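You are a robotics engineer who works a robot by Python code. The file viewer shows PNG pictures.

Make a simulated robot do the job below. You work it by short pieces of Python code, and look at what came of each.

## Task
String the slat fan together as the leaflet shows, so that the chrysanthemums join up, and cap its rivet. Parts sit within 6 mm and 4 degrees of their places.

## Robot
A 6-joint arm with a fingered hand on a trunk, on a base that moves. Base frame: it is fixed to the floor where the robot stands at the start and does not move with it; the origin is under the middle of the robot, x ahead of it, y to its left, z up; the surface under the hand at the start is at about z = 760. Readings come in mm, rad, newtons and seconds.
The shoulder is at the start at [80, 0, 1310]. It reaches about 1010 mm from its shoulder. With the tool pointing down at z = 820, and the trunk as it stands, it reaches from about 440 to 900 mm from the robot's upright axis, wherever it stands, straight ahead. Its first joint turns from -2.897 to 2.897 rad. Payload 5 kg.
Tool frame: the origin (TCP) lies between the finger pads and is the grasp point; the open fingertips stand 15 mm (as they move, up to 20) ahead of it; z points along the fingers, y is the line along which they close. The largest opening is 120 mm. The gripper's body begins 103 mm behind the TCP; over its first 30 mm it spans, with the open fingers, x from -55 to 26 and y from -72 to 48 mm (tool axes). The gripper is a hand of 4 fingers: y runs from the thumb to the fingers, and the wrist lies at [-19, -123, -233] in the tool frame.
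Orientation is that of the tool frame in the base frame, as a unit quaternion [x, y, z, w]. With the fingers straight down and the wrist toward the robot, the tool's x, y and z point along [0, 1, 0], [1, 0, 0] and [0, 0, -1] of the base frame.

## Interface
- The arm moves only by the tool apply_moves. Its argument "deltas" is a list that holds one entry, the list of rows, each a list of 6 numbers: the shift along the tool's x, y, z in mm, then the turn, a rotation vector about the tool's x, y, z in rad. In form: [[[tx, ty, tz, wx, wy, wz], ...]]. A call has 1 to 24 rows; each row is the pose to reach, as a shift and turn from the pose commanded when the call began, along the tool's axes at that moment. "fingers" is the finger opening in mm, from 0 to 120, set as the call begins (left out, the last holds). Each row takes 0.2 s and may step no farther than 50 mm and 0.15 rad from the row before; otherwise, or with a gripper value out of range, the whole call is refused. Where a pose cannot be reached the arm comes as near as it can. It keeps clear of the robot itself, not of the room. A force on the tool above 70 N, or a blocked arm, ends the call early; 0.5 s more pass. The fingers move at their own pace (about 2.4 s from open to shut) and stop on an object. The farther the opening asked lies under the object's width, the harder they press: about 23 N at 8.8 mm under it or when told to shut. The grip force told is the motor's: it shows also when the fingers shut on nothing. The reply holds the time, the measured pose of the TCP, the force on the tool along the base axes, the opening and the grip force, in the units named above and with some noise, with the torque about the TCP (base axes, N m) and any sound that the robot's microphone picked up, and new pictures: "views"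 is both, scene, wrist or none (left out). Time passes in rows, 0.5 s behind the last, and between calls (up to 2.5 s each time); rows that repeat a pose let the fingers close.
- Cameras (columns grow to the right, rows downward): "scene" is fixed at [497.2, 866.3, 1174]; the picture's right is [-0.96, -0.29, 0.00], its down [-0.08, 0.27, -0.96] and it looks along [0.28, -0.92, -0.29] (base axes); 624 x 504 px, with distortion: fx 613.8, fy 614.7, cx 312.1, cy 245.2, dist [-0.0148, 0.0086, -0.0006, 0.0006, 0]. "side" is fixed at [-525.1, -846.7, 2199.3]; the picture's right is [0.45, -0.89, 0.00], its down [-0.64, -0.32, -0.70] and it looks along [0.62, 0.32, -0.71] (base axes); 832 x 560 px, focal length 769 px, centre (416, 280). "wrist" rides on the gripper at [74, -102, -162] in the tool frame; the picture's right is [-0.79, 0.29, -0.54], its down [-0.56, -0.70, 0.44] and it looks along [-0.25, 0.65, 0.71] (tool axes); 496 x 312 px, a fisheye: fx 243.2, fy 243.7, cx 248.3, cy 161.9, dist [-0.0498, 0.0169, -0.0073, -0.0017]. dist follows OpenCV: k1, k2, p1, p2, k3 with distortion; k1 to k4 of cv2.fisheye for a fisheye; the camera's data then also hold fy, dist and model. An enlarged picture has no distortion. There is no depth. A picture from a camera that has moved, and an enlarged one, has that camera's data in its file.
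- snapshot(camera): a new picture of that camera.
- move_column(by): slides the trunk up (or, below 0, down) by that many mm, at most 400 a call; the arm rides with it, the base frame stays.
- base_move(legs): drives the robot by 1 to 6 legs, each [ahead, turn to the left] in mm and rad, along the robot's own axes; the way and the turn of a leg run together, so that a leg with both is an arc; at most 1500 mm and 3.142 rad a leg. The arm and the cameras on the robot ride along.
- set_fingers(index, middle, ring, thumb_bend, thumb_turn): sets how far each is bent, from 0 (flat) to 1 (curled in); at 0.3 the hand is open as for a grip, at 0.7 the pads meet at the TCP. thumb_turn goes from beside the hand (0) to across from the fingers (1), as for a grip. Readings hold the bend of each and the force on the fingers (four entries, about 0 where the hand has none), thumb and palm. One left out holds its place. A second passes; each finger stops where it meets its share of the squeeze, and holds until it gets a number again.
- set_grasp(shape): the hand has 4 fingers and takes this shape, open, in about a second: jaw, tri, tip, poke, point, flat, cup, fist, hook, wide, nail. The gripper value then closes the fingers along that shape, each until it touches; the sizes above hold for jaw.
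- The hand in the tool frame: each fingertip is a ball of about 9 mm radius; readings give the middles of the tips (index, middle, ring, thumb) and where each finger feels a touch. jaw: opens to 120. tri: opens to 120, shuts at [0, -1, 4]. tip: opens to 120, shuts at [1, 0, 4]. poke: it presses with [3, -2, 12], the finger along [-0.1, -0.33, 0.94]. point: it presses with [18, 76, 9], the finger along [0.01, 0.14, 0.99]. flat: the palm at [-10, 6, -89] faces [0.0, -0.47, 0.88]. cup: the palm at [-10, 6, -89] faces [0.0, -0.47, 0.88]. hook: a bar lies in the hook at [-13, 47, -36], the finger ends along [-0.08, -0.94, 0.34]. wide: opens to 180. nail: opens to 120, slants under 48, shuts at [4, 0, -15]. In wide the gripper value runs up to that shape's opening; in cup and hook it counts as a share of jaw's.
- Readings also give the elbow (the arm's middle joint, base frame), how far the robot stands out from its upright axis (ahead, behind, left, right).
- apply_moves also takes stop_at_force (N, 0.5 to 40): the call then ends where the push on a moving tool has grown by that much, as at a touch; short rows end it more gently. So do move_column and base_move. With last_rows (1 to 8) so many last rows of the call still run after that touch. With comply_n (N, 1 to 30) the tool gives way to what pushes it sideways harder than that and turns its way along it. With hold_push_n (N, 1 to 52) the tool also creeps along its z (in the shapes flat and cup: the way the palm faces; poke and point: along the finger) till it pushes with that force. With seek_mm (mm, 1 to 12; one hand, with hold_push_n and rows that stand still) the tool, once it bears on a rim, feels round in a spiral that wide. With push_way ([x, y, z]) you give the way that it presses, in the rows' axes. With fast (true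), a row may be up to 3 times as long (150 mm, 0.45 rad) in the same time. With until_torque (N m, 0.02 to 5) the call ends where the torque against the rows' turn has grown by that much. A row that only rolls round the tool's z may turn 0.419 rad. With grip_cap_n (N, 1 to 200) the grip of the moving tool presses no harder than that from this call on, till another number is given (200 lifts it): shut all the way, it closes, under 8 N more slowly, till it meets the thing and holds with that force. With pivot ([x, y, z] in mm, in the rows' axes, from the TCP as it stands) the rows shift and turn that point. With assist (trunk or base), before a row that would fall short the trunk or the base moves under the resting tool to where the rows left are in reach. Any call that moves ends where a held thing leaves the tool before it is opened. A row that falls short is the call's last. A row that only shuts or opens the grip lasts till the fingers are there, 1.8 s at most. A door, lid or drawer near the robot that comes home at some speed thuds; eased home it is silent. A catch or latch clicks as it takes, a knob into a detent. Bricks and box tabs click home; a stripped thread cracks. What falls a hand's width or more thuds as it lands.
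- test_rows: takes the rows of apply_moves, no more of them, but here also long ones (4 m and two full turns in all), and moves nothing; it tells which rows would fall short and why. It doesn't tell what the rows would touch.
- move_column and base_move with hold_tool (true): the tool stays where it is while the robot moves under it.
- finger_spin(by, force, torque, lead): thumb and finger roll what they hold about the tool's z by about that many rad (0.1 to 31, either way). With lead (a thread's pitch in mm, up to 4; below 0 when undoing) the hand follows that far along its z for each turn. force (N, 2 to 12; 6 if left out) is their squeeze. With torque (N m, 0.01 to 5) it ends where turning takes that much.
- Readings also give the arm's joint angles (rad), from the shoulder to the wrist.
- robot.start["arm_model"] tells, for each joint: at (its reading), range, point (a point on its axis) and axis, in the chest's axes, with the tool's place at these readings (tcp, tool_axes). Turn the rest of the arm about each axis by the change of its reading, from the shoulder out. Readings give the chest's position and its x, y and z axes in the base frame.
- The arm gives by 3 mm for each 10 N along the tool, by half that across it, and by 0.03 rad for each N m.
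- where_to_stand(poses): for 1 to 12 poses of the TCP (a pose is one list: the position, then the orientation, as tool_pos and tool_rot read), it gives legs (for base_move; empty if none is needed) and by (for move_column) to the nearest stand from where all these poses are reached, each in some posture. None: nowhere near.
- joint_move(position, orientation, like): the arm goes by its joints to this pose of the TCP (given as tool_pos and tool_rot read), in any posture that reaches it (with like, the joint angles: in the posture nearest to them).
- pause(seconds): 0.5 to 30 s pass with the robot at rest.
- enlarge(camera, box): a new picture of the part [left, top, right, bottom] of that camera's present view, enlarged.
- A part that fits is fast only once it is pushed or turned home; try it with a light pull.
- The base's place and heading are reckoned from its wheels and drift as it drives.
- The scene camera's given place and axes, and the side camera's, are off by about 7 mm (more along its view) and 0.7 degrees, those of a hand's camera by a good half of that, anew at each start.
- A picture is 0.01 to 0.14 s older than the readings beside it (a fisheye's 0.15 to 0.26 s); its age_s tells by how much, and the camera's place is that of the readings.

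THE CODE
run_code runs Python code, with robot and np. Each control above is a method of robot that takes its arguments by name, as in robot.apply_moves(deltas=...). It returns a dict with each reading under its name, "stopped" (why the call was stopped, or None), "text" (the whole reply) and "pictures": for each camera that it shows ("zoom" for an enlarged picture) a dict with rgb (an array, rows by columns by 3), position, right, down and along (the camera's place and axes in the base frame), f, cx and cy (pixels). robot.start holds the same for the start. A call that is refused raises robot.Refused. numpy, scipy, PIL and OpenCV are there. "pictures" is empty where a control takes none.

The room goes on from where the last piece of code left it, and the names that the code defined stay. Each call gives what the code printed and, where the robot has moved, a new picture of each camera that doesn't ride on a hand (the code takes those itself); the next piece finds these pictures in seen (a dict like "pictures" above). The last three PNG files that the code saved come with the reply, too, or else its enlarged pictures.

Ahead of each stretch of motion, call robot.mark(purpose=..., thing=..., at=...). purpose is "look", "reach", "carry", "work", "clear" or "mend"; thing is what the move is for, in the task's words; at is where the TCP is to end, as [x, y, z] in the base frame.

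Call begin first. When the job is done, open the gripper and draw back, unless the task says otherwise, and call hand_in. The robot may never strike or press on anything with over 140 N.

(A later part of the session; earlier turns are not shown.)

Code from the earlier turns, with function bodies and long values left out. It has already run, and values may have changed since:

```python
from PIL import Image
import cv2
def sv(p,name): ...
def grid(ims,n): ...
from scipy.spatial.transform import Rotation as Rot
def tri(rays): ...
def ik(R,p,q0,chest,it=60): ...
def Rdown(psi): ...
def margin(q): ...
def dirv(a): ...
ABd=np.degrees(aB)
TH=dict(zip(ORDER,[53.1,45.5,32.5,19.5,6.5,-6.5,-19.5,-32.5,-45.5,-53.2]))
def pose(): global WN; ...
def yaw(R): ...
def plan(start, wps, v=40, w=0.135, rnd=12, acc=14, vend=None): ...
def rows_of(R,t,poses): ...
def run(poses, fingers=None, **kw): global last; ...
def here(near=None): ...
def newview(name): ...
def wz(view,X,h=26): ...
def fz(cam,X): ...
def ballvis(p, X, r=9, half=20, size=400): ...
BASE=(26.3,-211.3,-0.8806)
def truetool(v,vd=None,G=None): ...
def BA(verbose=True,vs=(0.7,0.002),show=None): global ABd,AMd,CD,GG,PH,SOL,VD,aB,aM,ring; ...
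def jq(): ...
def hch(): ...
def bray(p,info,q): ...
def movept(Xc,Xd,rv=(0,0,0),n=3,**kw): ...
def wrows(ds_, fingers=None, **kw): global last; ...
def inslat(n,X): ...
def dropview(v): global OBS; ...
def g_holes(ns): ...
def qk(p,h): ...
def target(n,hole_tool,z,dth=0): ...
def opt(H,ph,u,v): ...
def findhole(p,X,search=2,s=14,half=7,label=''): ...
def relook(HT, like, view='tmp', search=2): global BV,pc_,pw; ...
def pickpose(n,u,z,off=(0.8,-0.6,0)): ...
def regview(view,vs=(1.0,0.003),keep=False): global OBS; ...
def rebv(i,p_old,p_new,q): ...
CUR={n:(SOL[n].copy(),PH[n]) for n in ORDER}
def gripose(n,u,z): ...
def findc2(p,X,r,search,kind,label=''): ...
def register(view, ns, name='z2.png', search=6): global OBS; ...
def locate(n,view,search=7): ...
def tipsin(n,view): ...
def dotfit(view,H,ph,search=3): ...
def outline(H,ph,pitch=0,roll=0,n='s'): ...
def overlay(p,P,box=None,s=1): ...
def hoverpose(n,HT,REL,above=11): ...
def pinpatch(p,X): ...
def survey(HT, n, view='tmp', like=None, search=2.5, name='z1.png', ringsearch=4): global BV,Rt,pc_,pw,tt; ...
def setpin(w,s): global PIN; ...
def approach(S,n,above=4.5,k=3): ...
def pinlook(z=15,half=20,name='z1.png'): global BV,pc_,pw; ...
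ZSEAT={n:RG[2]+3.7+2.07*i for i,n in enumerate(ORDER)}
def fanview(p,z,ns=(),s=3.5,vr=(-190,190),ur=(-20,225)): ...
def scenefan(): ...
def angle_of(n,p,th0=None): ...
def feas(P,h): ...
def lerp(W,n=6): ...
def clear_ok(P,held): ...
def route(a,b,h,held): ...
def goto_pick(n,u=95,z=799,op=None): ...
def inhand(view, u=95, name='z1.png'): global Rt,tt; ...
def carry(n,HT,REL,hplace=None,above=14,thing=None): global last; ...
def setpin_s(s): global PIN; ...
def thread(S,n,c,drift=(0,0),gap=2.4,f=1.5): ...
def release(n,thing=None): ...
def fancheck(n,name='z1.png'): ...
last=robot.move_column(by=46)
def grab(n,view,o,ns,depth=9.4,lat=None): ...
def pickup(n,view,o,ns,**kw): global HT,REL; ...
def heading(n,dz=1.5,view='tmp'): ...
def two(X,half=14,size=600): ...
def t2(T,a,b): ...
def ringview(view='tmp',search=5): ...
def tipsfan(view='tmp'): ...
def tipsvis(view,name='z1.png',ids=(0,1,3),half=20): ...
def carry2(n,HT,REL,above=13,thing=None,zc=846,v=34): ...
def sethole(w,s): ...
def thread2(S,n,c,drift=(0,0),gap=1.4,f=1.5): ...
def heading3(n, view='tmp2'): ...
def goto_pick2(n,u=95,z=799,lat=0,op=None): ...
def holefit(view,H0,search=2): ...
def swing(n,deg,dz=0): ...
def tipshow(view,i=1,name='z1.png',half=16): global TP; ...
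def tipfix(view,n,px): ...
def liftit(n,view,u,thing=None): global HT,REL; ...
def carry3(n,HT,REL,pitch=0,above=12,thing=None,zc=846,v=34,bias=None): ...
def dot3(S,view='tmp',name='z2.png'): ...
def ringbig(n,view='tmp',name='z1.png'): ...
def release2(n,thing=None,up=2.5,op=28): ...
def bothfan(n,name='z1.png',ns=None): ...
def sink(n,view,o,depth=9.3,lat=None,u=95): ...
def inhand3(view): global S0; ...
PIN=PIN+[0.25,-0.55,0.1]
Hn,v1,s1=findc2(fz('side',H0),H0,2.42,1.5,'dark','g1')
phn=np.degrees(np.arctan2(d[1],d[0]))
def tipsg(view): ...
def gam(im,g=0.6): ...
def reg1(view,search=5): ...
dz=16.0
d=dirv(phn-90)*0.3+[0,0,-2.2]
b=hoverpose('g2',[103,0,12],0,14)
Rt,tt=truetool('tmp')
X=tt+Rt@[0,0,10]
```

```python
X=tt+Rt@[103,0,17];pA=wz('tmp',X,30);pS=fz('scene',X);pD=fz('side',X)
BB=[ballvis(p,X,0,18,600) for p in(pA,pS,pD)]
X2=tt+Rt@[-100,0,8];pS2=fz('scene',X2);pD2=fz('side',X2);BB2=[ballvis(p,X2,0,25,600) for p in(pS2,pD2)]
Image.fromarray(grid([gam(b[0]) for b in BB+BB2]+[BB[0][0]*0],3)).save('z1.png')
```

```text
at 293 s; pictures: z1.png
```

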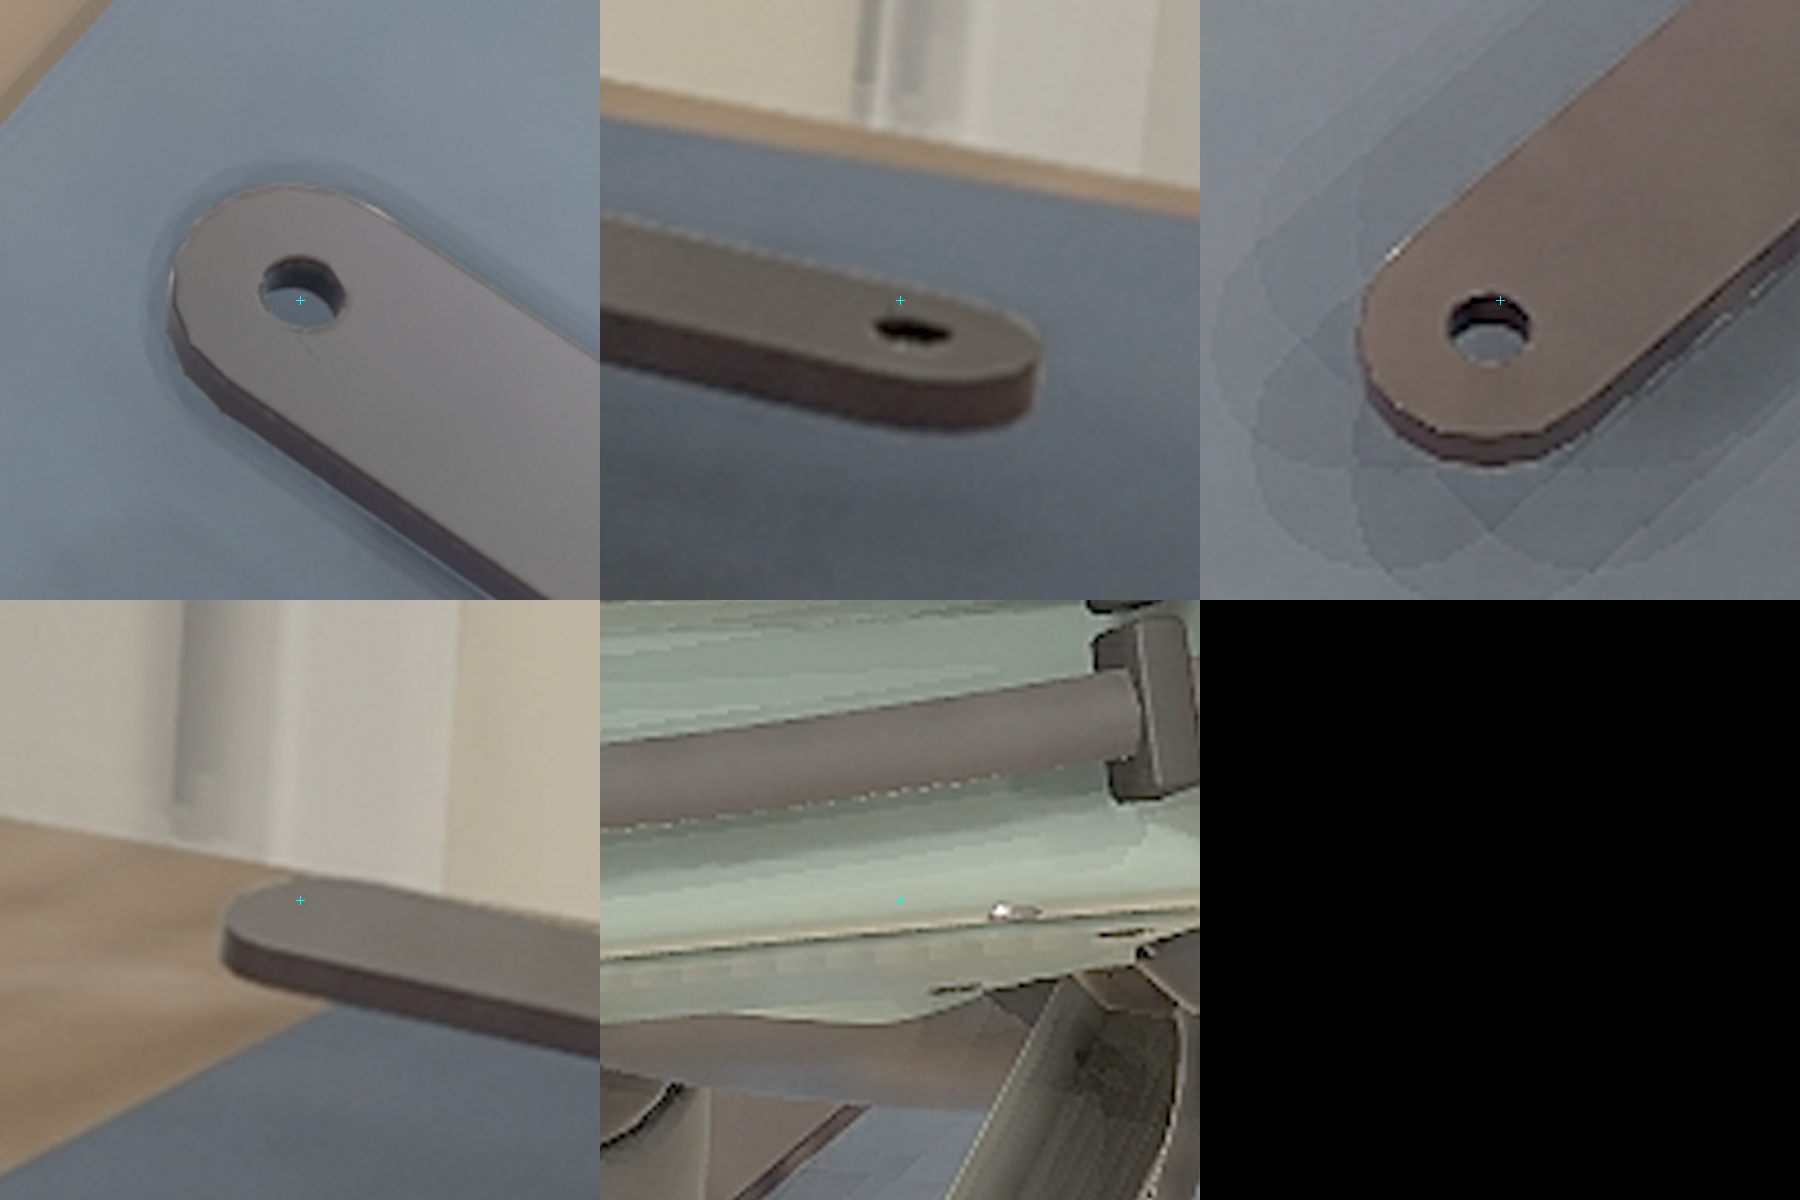

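```python
R,t=pose();robot.mark(purpose='mend',thing='last guard',at=[float(t[0]),float(t[1]),784.])
wrows([(0,0,-3),(0,0,-7),(0,0,-9.3),(0,0,-10.3)],stop_at_force=1.5);print(last.get('touch'))
dropview('tmp');newview('tmp');VD['tmp']=VD['w29'].copy();Rt,tt=truetool('tmp')
sv(fz('scene',tt+[0,0,-10]),'z3.png')
X=Hn;pS=fz('scene',X);pD=fz('side',X)
BB=[ballvis(p,X,0,18,600) for p in(pS,pD)]
X2=opt(Hn,phn,202,0);BB2=[ballvis(fz('scene',X2),X2,0,25,600)]
Image.fromarray(grid([gam(b[0]) for b in BB+BB2],3)).save('z1.png')
```

```text
t 294.3 stop None pos [452.7, -654.0, 794.7] F [-0.1, 0.1, 0.5] w 7.3 gf 9.0 q [ 0.087  0.635  0.826  0.545 -1.805 -2.103] chest [27.5, -211.3, 1407.3]
   at [ 450.984 -653.055  795.788] moved [-0.933 -0.889 -8.965] yaw 67.06 tilt [ 0.022 -0.212] None [0.6, 2.2, 0.0, 0.0, 2.3, 0.1]
[[9.7, 9.2, 13.5], [-6.3, 10.1, 14.0], None, [-6.1, -9.0, 11.7]]
at 294 s; pictures: scene, side, z3.png, z1.png
```

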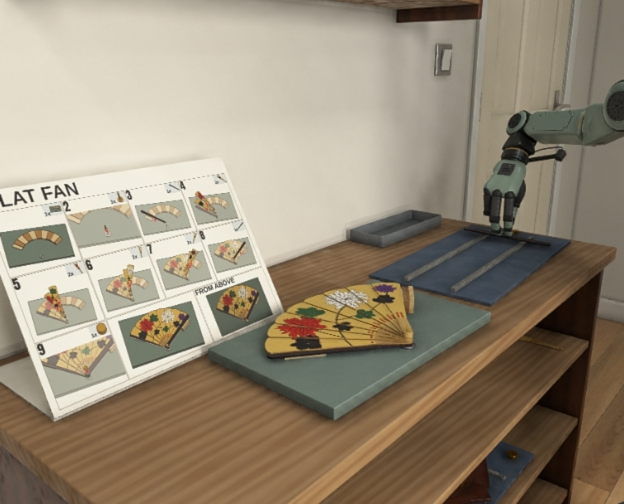

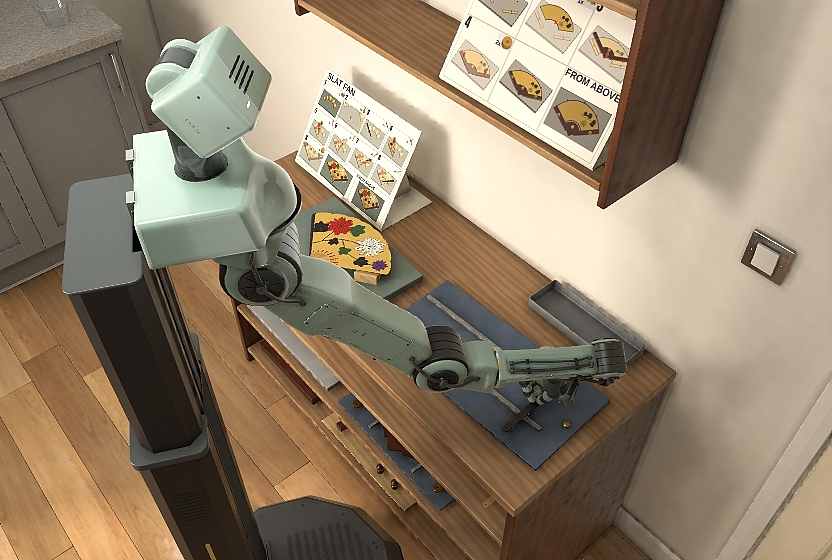

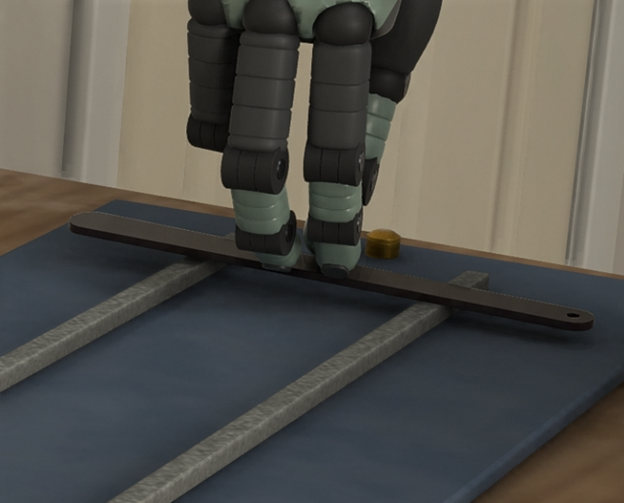

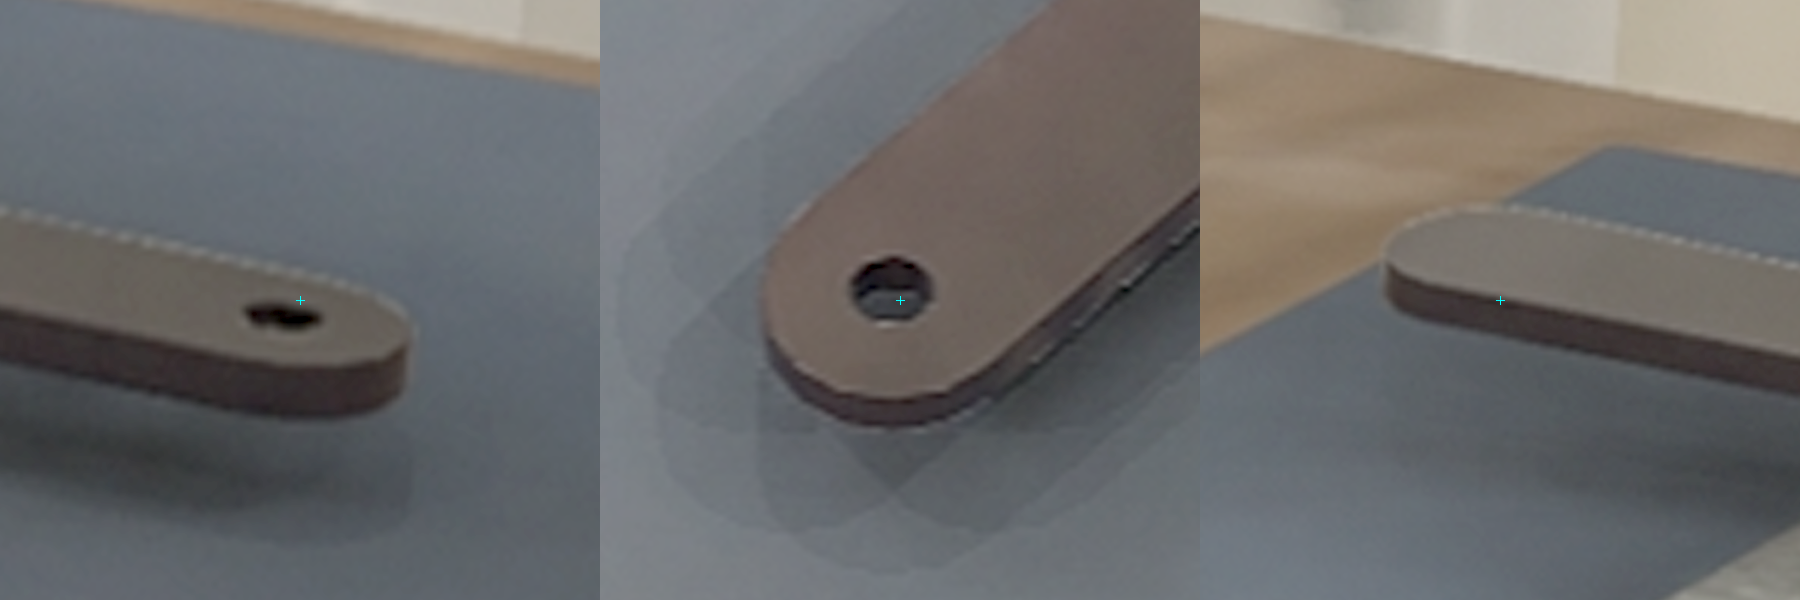

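```python
e1=-dirv(phn)*5
wrows([(0,0,-.8),(0,0,-1.5),(0,0,-1.7),e1*.3+[0,0,-3.5],e1*.8+[0,0,-6.8],e1+[0,0,-8.8]],fingers=22,stop_at_force=3);print(last.get('touch'),last['fingertips'])
Hq,v1,s1=findc2(fz('side',Hn),Hn,2.42,4,'dark','g1');print('hole moved',Hq-Hn,s1)
CUR['g1']=(Hq,phn)
reg1('w31');o=tipsg('w31');tipshow('w31',0)
Rt,tt=truetool('w31');X=tt+Rt@[0,0,6]
Image.fromarray(grid([gam(ballvis(fz('side',X),X,0,45,700)[0]),gam(ballvis(wz('w31',X,50),X,0,45,700)[0])],2)).save('z3.png')
```

```text
t 296.6 stop None pos [446.9, -651.8, 786.5] F [0.7, 0.2, 0.4] w 21.4 gf 0.1 q [ 0.091  0.628  0.815  0.541 -1.791 -2.119] chest [27.5, -211.3, 1407.3]
   at [ 446.274 -651.592  786.32 ] moved [-4.71   1.463 -9.468] yaw 67.10 tilt [ 0.    -0.147] None [0.0, 0.0, 0.0, 0.1, 0.1, 0.0]
None [[10.3, 20.6, 4.7], [-11.4, 19.4, 5.0], [-32.9, -8.9, -66.3], [0.5, -21.0, 2.9]]
hole moved [ 0.823 -0.296  0.   ] 6.08733643282608
shift [ 1.365 -2.188  0.   ] 9.375536009534848
tips u,v,z [[88.7, -21.0, 1.2], [110.4, -19.9, 0.9], [98.8, 20.5, 3.1]] beyond edge [12.2 10.8 11.6] yaw rel 0.4 tcp z over top 6.0
at 297 s; pictures: scene, side, z2.png, z1.png, z3.png
```

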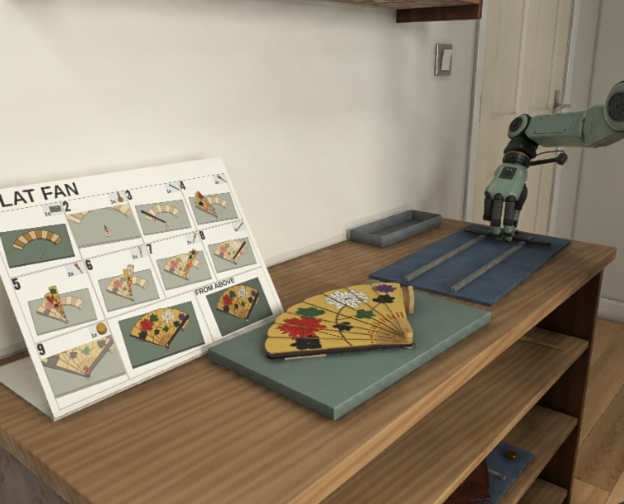

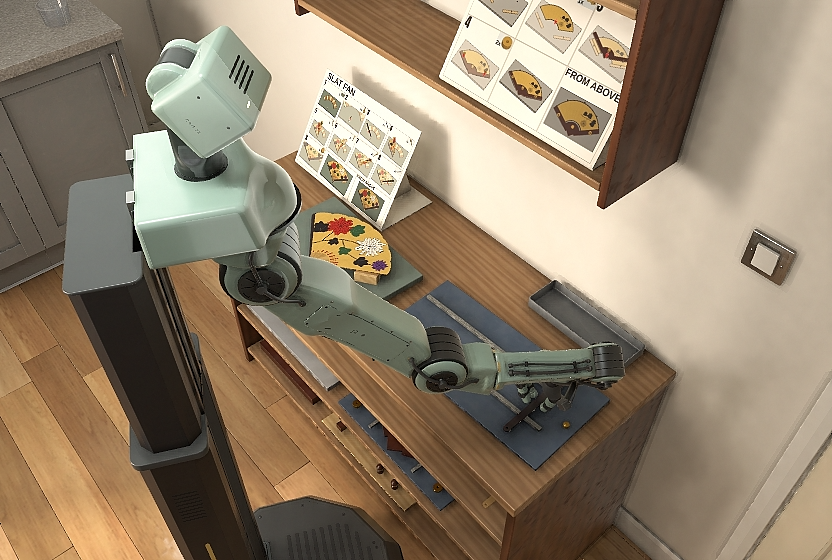

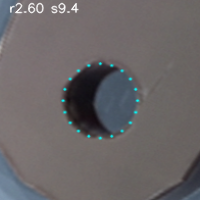

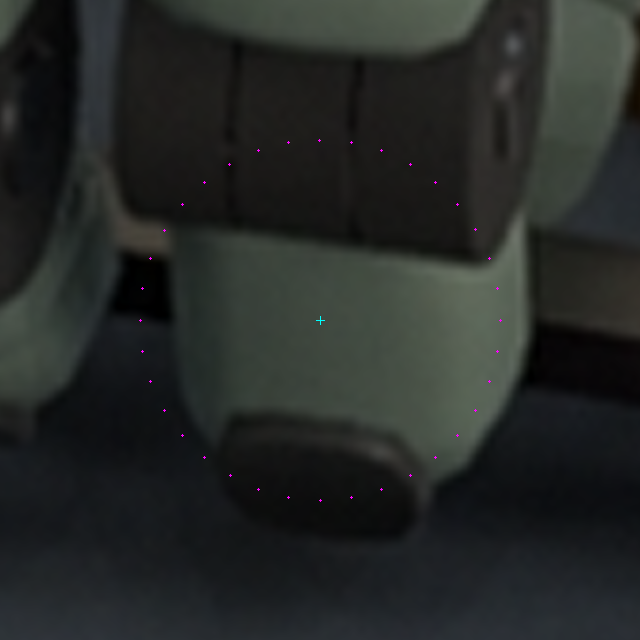

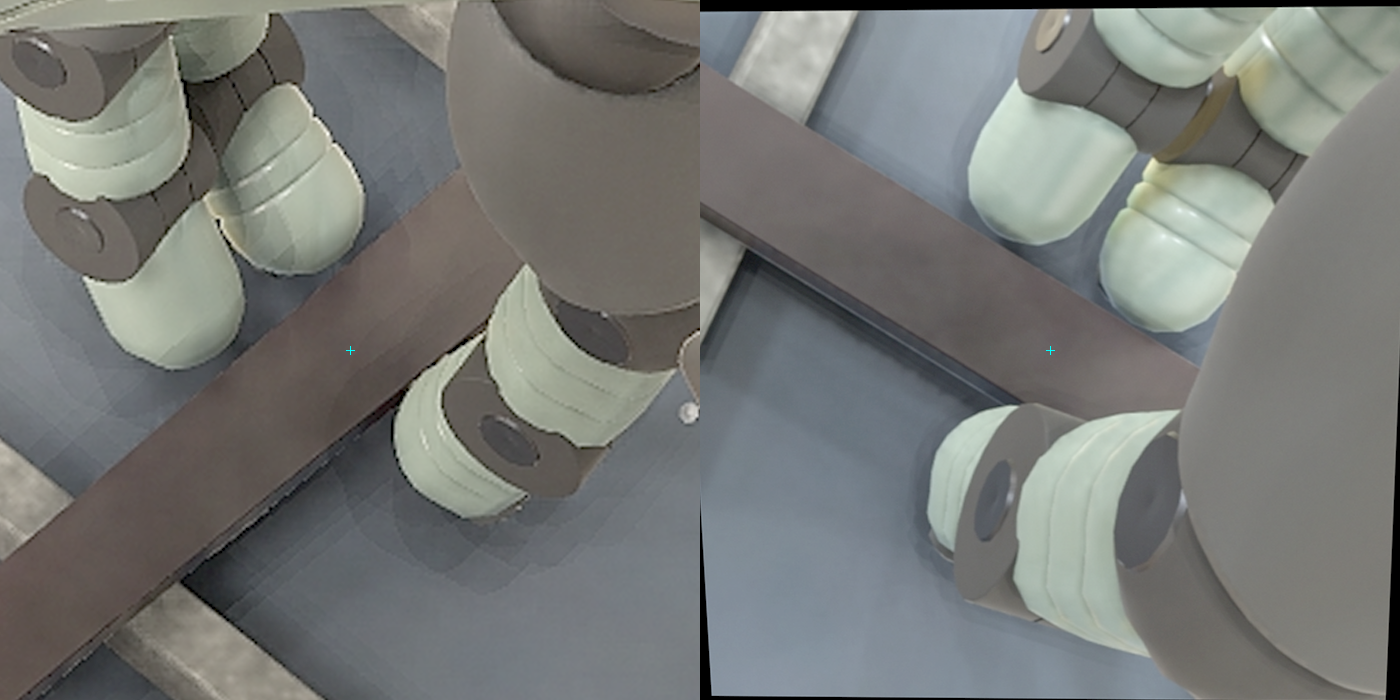

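```python
d=np.array([0,0,-1.3])
wrows([d]*5,fingers=0,grip_cap_n=10);print(last['fingertips'],last.get('touch'))
T=last.get('touch');ok=T is not None and all(T[i] is not None and T[i][2]<8.5 for i in(0,1,3));print(ok)
if ok:
    b=hoverpose('g2',[98,0,5],0,14)
    robot.mark(purpose='carry',thing='last guard',at=[float(b[0]),float(b[1]),float(ZSEAT['g2']+12)])
    wrows([(0,0,2),(0,0,6),(0,0,13),(0,0,21),(0,0,27),(0,0,29)]);print(last.get('touch'),last['fingertips'])
dropview('tmp');newview('tmp');VD['tmp']=VD['w31'].copy();Rt,tt=truetool('tmp')
sv(fz('scene',tt+[0,0,-5]),'z3.png')
X=tt+Rt@[98,0,5];pA=wz('tmp',X,30);pS=fz('scene',X);pD=fz('side',X)
BB=[ballvis(p,X,0,18,600) for p in(pA,pS,pD)]
Image.fromarray(grid([gam(b[0]) for b in BB],3)).save('z1.png')
```

```text
t 298.1 stop None pos [447.0, -652.6, 784.6] F [-0.1, 0.0, 1.6] w 13.2 gf 9.7 q [ 0.091  0.63   0.808  0.541 -1.785 -2.121] chest [27.4, -211.3, 1407.3]
   at [ 448.008 -650.282  784.213] moved [ 1.734  1.31  -2.107] yaw 66.97 tilt [-0.006 -0.233] [-0.15, -0.24, 0.86] [4.4, 5.4, 0.0, 0.1, 10.2, 0.0]
[[11.4, 14.0, 5.1], [-11.8, 15.6, 5.1], [-33.6, -8.1, -72.7], [-0.2, -16.8, 2.8]] [[10.7, 8.2, 5.1], [-11.2, 8.5, 4.6], None, [-0.1, -10.1, 3.9]]
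True
t 299.7 stop None pos [447.6, -652.7, 813.1] F [-0.7, 0.4, 1.0] w 8.4 gf 9.8 q [ 0.091  0.609  0.934  0.555 -1.874 -2.065] chest [27.4, -211.3, 1407.3]
   at [ 447.039 -650.395  814.076] moved [-0.969 -0.113 29.863] yaw 66.98 tilt [ 0.045 -0.173] None [2.2, 4.1, 0.0, 0.1, 7.0, 0.0]
[[10.8, 3.1, 7.0], [-11.6, 3.7, 6.3], None, [-5.6, -12.3, 11.9]] [[11.1, 8.6, 3.8], [-10.6, 10.9, 2.9], [-32.5, -5.0, -77.6], [-0.2, -11.7, 2.1]]
at 300 s; pictures: scene, side, z3.png, z1.png
```

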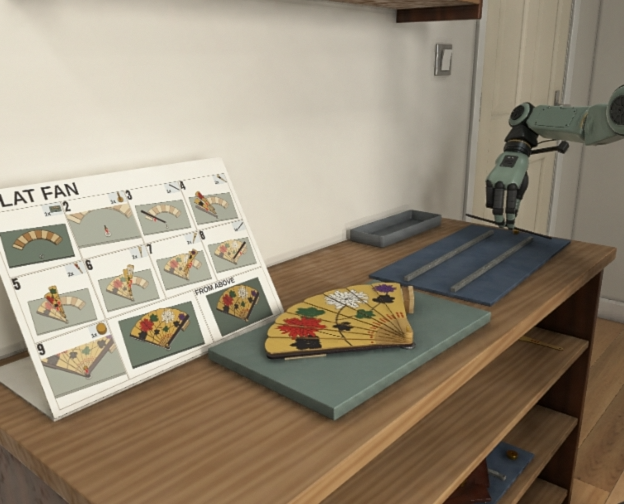

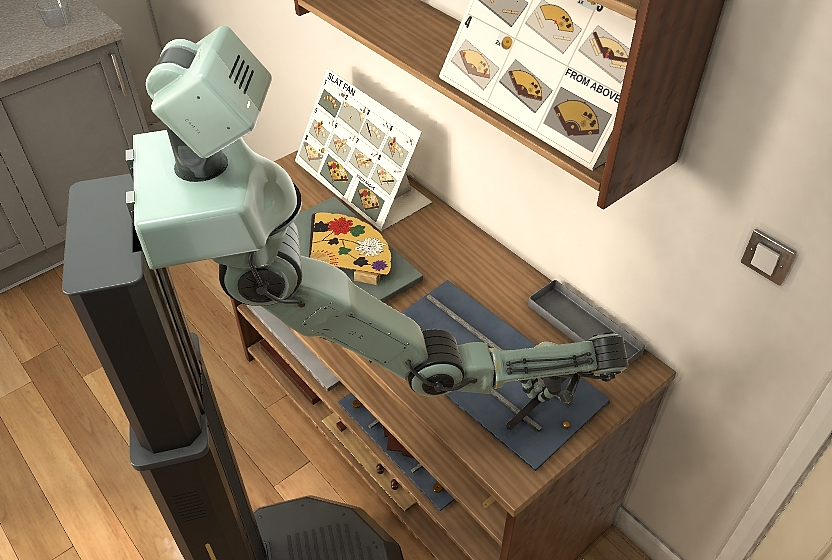

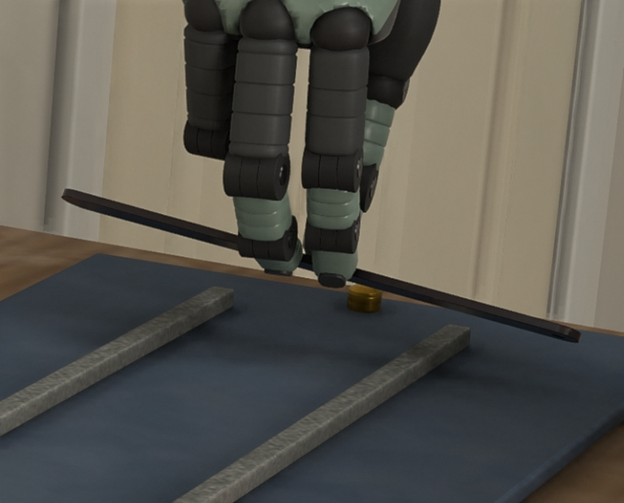

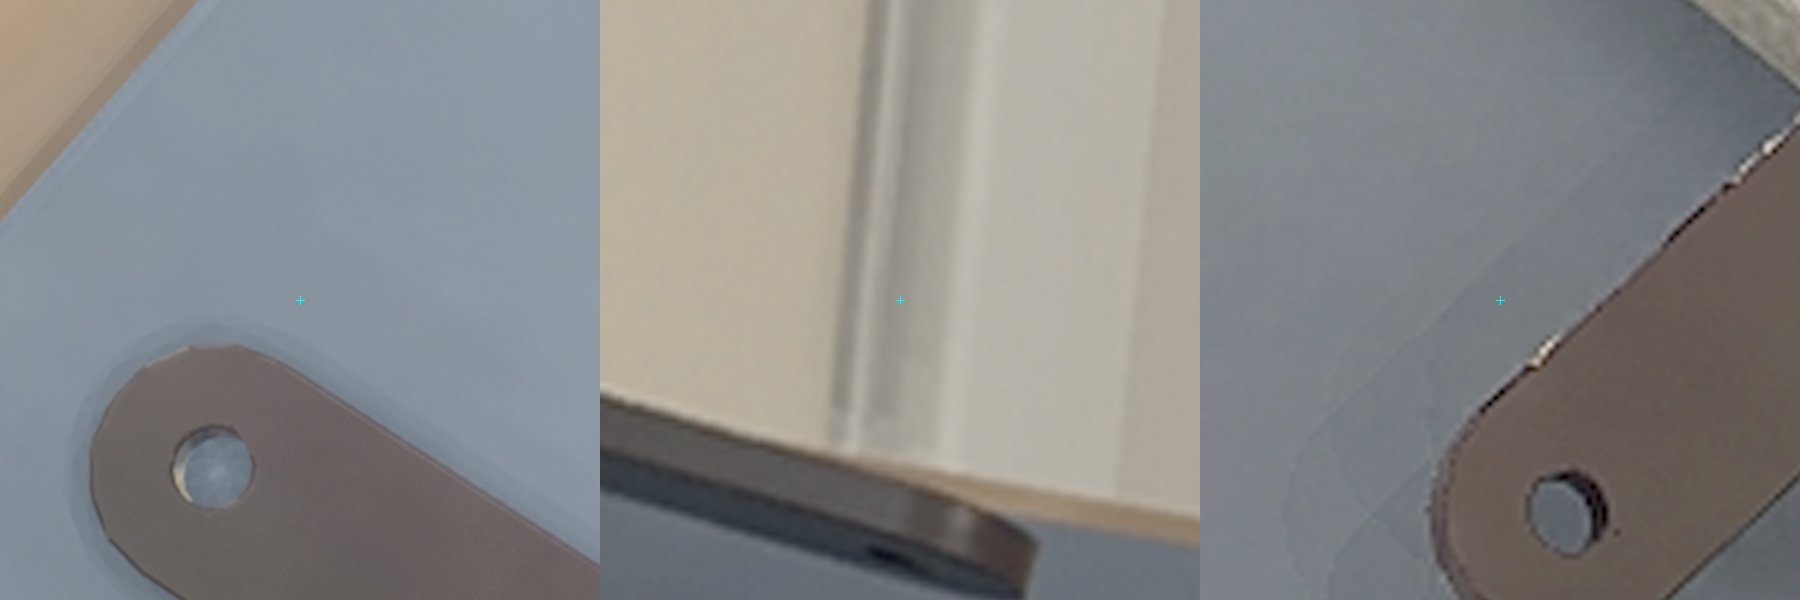

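```python
def gR(ph,pitch,roll):
    # columns: along, left, up. pitch>0: far end up; roll>0: left edge up
    return Rot.from_euler('ZYX',[ph,-pitch,roll],degrees=True).as_matrix()
def gout(nn=1):
    us=np.linspace(0,200,14*nn);hw=np.interp(us,[0,48,202],[8,8,10.9]);a=np.radians(np.linspace(-80,80,9));tip=np.c_[200.5+9.5*np.cos(a),10.9*np.sin(a)]
    b=np.radians(np.linspace(100,260,9))
    return np.vstack([np.c_[us,-hw],tip,np.c_[us,hw][::-1],np.c_[8*np.cos(b),8*np.sin(b)]])
def drawg(im,info,p,H,R,th=3.7):
    X,e1,e2,k,size=info;o=np.array(p['position']);d=np.cross(e1,e2)
    def px(Q):
        Qp=o+(Q-o)*((X-o)@d)/((Q-o)@d);return (int(16*(size/2+k*(Qp-X)@e1)),int(16*(size/2+k*(Qp-X)@e2)))
    P=gout(3);a=np.linspace(0,2*np.pi,16,endpoint=False);C=2.42*np.c_[np.cos(a),np.sin(a)]
    for z,col in((0,(0,255,255)),(-th,(255,0,255))):
        for q in np.vstack([P,C]):
            u,v=px(H+R@[q[0],q[1],z])
            if abs(u)<1e5 and abs(v)<1e5: cv2.circle(im,(u,v),20,col,-1,cv2.LINE_AA,4)
    return im
def gshow(H,R,view='tmp',name='z1.png',spec=(('w',0,16),('scene',0,16),('side',0,16),('w',55,30),('scene',200,20),('side',60,30)),draw=True):
    global GV
    GV=[];ims=[]
    for cam,u,half in spec:
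        X=H+R@[u,0,0];p=wz(view,X,int(half*1.7)) if cam=='w' else fz(cam,X);im,info=ballvis(p,X,0,half,600);im=np.ascontiguousarray(gam(im))
        GV.append((p,info));ims.append(drawg(im,info,p,H,R) if draw else im)
    Image.fromarray(grid(ims,3)).save(name)
Xh,e_=tri([bray(pA,BB[0][1],(213,467)),bray(pD,BB[2][1],(366,514))]);print(Xh,e_,Rt.T@(Xh-tt))
ph0=yaw(Rt)-90+0.5
gshow(Xh,gR(ph0,7,28))
```

```text
[ 355.925 -620.252  794.254] [np.float64(1.1541178830804928), np.float64(1.154117883080423)] [97.796 -6.354 19.652]
at 300 s; pictures: z1.png
```

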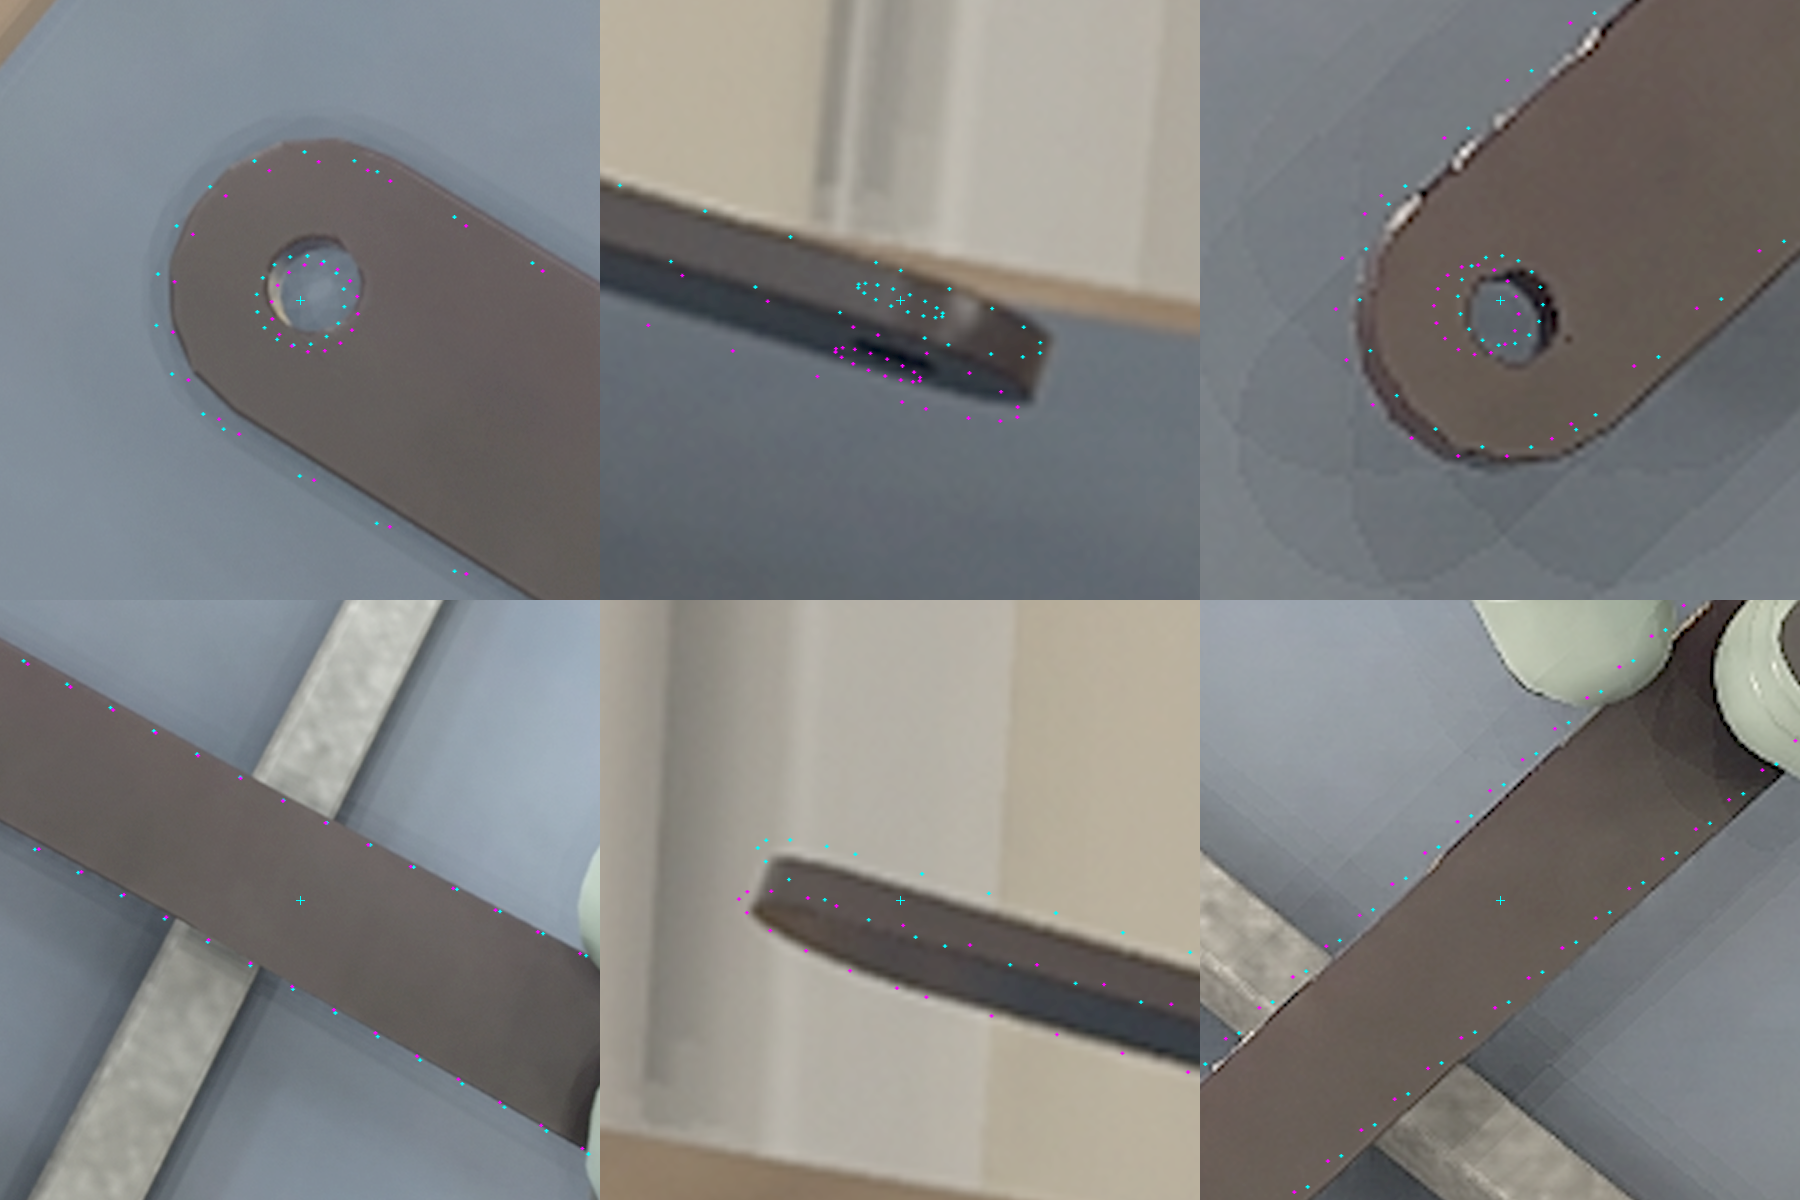

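```python
o_,d_=bray(pA,BB[0][1],(213,467));Xw=o_+d_*(Xh[2]-o_[2])/d_[2];HT=Rt.T@(Xw-tt);print('HT',HT)
RGT=Rt.T@gR(ph0-0.3,6.8,22.5)
def gtarget(pitch=5.6,roll=3,bias=1.3,above=14):
    Rw=gR(ABd+TH['g2']+bias,pitch,roll)@RGT.T;t=PIN+[0,0,above]-Rw@HT
    # split in yaw and lean
    z=Rw[:,2];ax=np.cross([0,0,-1.],z);ln=ax/np.linalg.norm(ax)*np.arcsin(np.linalg.norm(ax))
    R0=Rot.from_rotvec(-ln).as_matrix()@Rw
    return np.r_[t,yaw(R0)],ln,Rw
g,ln,Rw=gtarget();print(g,np.degrees(ln))
h0=here()
a=np.r_[h0[:2]+(g[:2]-h0[:2])*0.06,846,h0[3]]
ps=plan(h0,[a,g+[0,0,14,0],g],rnd=14,v=34,w=0.11,acc=9);k=len(ps)
wl=np.clip((np.arange(1,k+1)-2)/(k-5),0,1);wl=wl*wl*(3-2*wl)
lt=Rdown(g[3]).T@ln
PS=[np.r_[p,Rdown(p[3])@lt*w_] for p,w_ in zip(ps,wl)]
R,t=pose();print(k)
for p in PS:
    Rp=Rot.from_rotvec(p[4:]).as_matrix()@Rdown(p[3]);Hh=p[:3]+Rp@HT;F=Hh+Rp@RGT@[210,0,0]
    print(np.round(p[:4],0),np.round(Hh,0),np.round(F,0))
r=robot.test_rows(deltas=[rows_of(R,t,PS[1::2]+[PS[-1]-[0,0,24,0,0,0,0]])]);print(r['text'][:600])
q=jq()
for p in PS+[PS[-1]-[0,0,24,0,0,0,0]]:
    Rb=Rot.from_euler('z',BASE[2]).as_matrix();Rp=Rot.from_rotvec(p[4:]).as_matrix()@Rdown(p[3])
    q,e=ik(Rb.T@Rp,Rb.T@(p[:3]-[BASE[0],BASE[1],0]),q,np.array([0,0,hch()]));print(np.round(q,2),round(margin(q),2),round(e,4))
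```

```text
HT [97.703 -5.075 19.649]
[635.517 -74.884 843.858   8.687] [-2.304 19.423  0.   ]
22
[ 449. -645.  819.   67.] [ 357. -612.  799.] [ 549. -693.  824.]
[ 453. -633.  830.   67.] [ 361. -600.  810.] [ 553. -681.  835.]
[ 459. -614.  845.   67.] [ 367. -580.  825.] [ 559. -662.  850.]
[ 469. -583.  847.   63.] [ 379. -544.  827.] [ 566. -636.  852.]
[ 479. -552.  847.   60.] [ 392. -508.  828.] [ 573. -611.  852.]
[ 490. -520.  848.   57.] [ 405. -472.  829.] [ 580. -585.  853.]
[ 500. -489.  849.   53.] [ 418. -436.  830.] [ 586. -558.  854.]
[ 510. -458.  849.   50.] [ 431. -400.  831.] [ 593. -532.  854.]
[ 520. -426.  850.   47.] [ 444. -364.  832.] [ 598. -505.  855.]
[ 531. -395.  851.   43.] [ 458. -329.  833.] [ 604. -478.  856.]
[ 541. -363.  852.   40.] [ 472. -294.  834.] [ 609. -451.  856.]
[ 551. -332.  852.   36.] [ 486. -259.  835.] [ 614. -423.  857.]
[ 562. -301.  853.   33.] [ 500. -224.  836.] [ 619. -395.  858.]
[ 572. -269.  854.   30.] [ 515. -189.  837.] [ 624. -367.  858.]
[ 582. -238.  854.   26.] [ 530. -155.  838.] [ 629. -339.  859.]
[ 592. -206.  855.   23.] [ 545. -120.  839.] [ 633. -310.  860.]
[ 603. -175.  856.   19.] [560. -86. 840.] [ 637. -281.  860.]
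[ 613. -144.  856.   16.] [575. -53. 841.] [ 641. -251.  861.]
[ 623. -113.  857.   13.] [591. -20. 841.] [ 645. -222.  862.]
[631. -89. 858.  10.] [603.   6. 842.] [ 648. -198.  862.]
[635. -76. 851.   9.] [609.  19. 835.] [ 649. -186.  856.]
[636. -75. 844.   9.] [610.  20. 828.] [ 650. -185.  849.]
every row is in reach
fingertips at the last pose, as now bent (base frame): [[638.0, -64.0, 811.0], [644.0, -85.0, 811.0], [659.0, -106.0, 892.0], [621.0, -77.0, 820.0]]
[ 0.08  0.59  0.    0.97  0.57 -1.9  -2.04] 0.11 0.0
[ 0.07  0.57  0.    1.06  0.58 -1.93 -1.99] 0.08 0.0
[ 0.04  0.52  0.    1.17  0.6  -1.97 -1.92] 0.04 0.0
[-0.01  0.46  0.    1.3   0.62 -1.96 -1.8 ] 0.05 0.0
[-0.06  0.39  0.    1.4   0.63 -1.93 -1.68] 0.08 0.0
[-0.12  0.34  0.    1.5   0.62 -1.89 -1.57] 0.12 0.0
[-0.19  0.29  0.    1.58  0.6  -1.85 -1.45] 0.16 0.0
[-0.26  0.25  0.    1.65  0.56 -1.81 -1.33] 0.2 0.0
[-0.34  0.22  0.    1.7   0.52 -1.77 -1.21] 0.24 0.0
[-0.43  0.2   0.    1.73  0.46 -1.73 -1.08] 0.28 0.0
[-0.52  0.19  0.    1.75  0.4  -1.7  -0.95] 0.31 0.0
[-0.61  0.19  0.    1.76  0.34 -1.67 -0.82] 0.33 0.0
[-0.7   0.21  0.    1.75  0.28 -1.66 -0.69] 0.35 0.0
[-0.79  0.23  0.    1.73  0.22 -1.65 -0.56] 0.36 0.0
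[-0.87  0.25  0.    1.7   0.17 -1.64 -0.43] 0.37 0.0
[-0.94  0.29  0.    1.65  0.12 -1.63 -0.31] 0.38 0.0
[-1.01  0.32  0.    1.6   0.08 -1.62 -0.19] 0.39 0.0
[-1.07  0.36  0.    1.55  0.04 -1.6  -0.08] 0.4 0.0
[-1.13  0.4   0.    1.49  0.   -1.58  0.03] 0.42 0.0
[-1.17  0.44  0.    1.43 -0.02 -1.57  0.11] 0.44 0.0
[-1.19  0.45  0.    1.39 -0.04 -1.54  0.16] 0.47 0.0
[-1.19  0.45  0.    1.37 -0.04 -1.52  0.16] 0.49 0.0
[-1.19  0.44  0.    1.31 -0.04 -1.45  0.16] 0.56 0.0
at 300 s; pictures: scene, side
```

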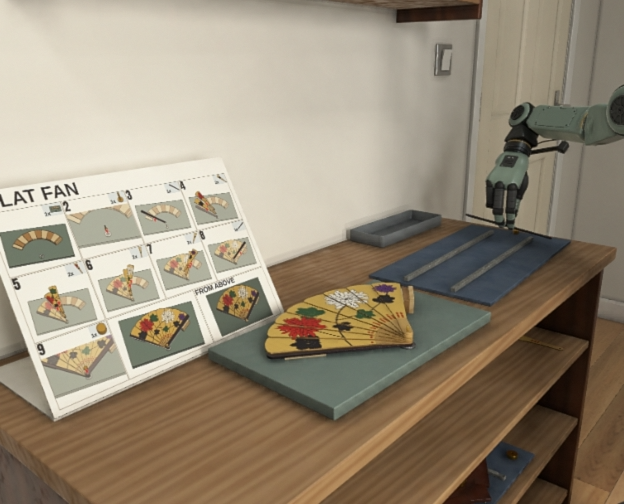

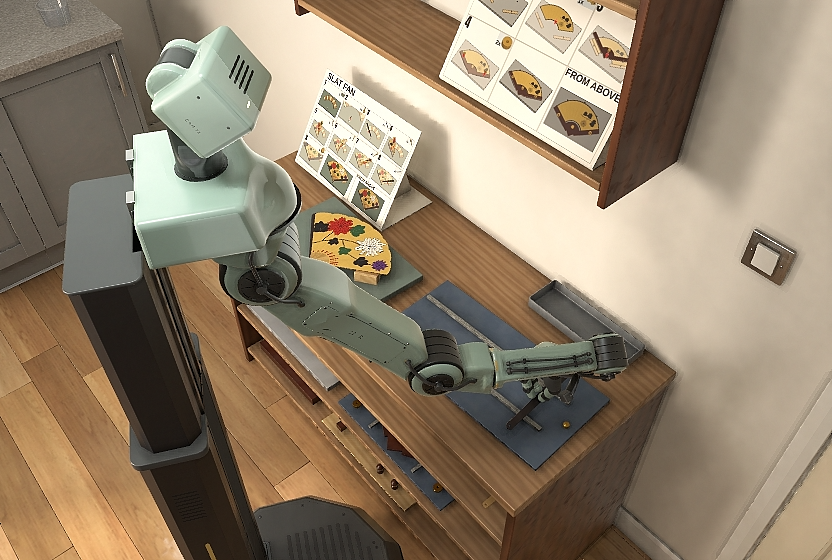

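```python
g,ln,Rw=gtarget(above=16)
a=np.r_[h0[:2]+(g[:2]-h0[:2])*0.06,836,h0[3]]
ps=plan(h0,[a,g+[0,0,12,0],g],rnd=14,v=34,w=0.11,acc=9);k=len(ps)
wl=np.clip((np.arange(1,k+1)-2)/(k-5),0,1);wl=wl*wl*(3-2*wl)
lt=Rdown(g[3]).T@ln
PS=[np.r_[p,Rdown(p[3])@lt*w_] for p,w_ in zip(ps,wl)]
robot.mark(purpose='carry',thing='last guard',at=[float(g[0]),float(g[1]),float(g[2]-21)])
run(PS);print(last.get('touch'),last['finger forces'],last['fingertips'])
v0=ringview('tmp',5);Rt,tt=truetool('tmp');Image.fromarray(v0).save('z2.png')
Hh=tt+Rt@HT;Rg=Rt@RGT;print(Hh-PIN)
SPEC=(('w',0,20),('scene',0,20),('side',200,30),('w',55,30),('scene',200,25),('scene',60,30))
gshow(Hh,Rg,spec=SPEC)
```

```text
t 304.5 stop None pos [633.1, -74.8, 841.6] F [0.5, -0.4, -0.3] w 6.2 gf 10.3 q [-1.201  0.447  1.372 -0.044 -1.517  0.161] chest [27.6, -211.1, 1407.3]
   at [633.645 -73.332 841.132] yaw 9.02 tilt [-19.048  -2.679]
[[10.3, 3.8, 7.9], [-12.0, 5.0, 6.3], None, [-7.3, -12.7, 13.1]] [2.2, 5.2, 0.0, 0.0, 7.7, 0.1] [[11.2, 9.6, 4.8], [-12.0, 11.4, 4.7], [-32.5, -5.0, -77.6], [-0.8, -11.0, 2.4]]
ring shift [-0.399 -0.585  0.   ] 4.119209591739644
[-2.829  0.724 10.737]
at 305 s; pictures: scene, side, z2.png, z1.png
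```

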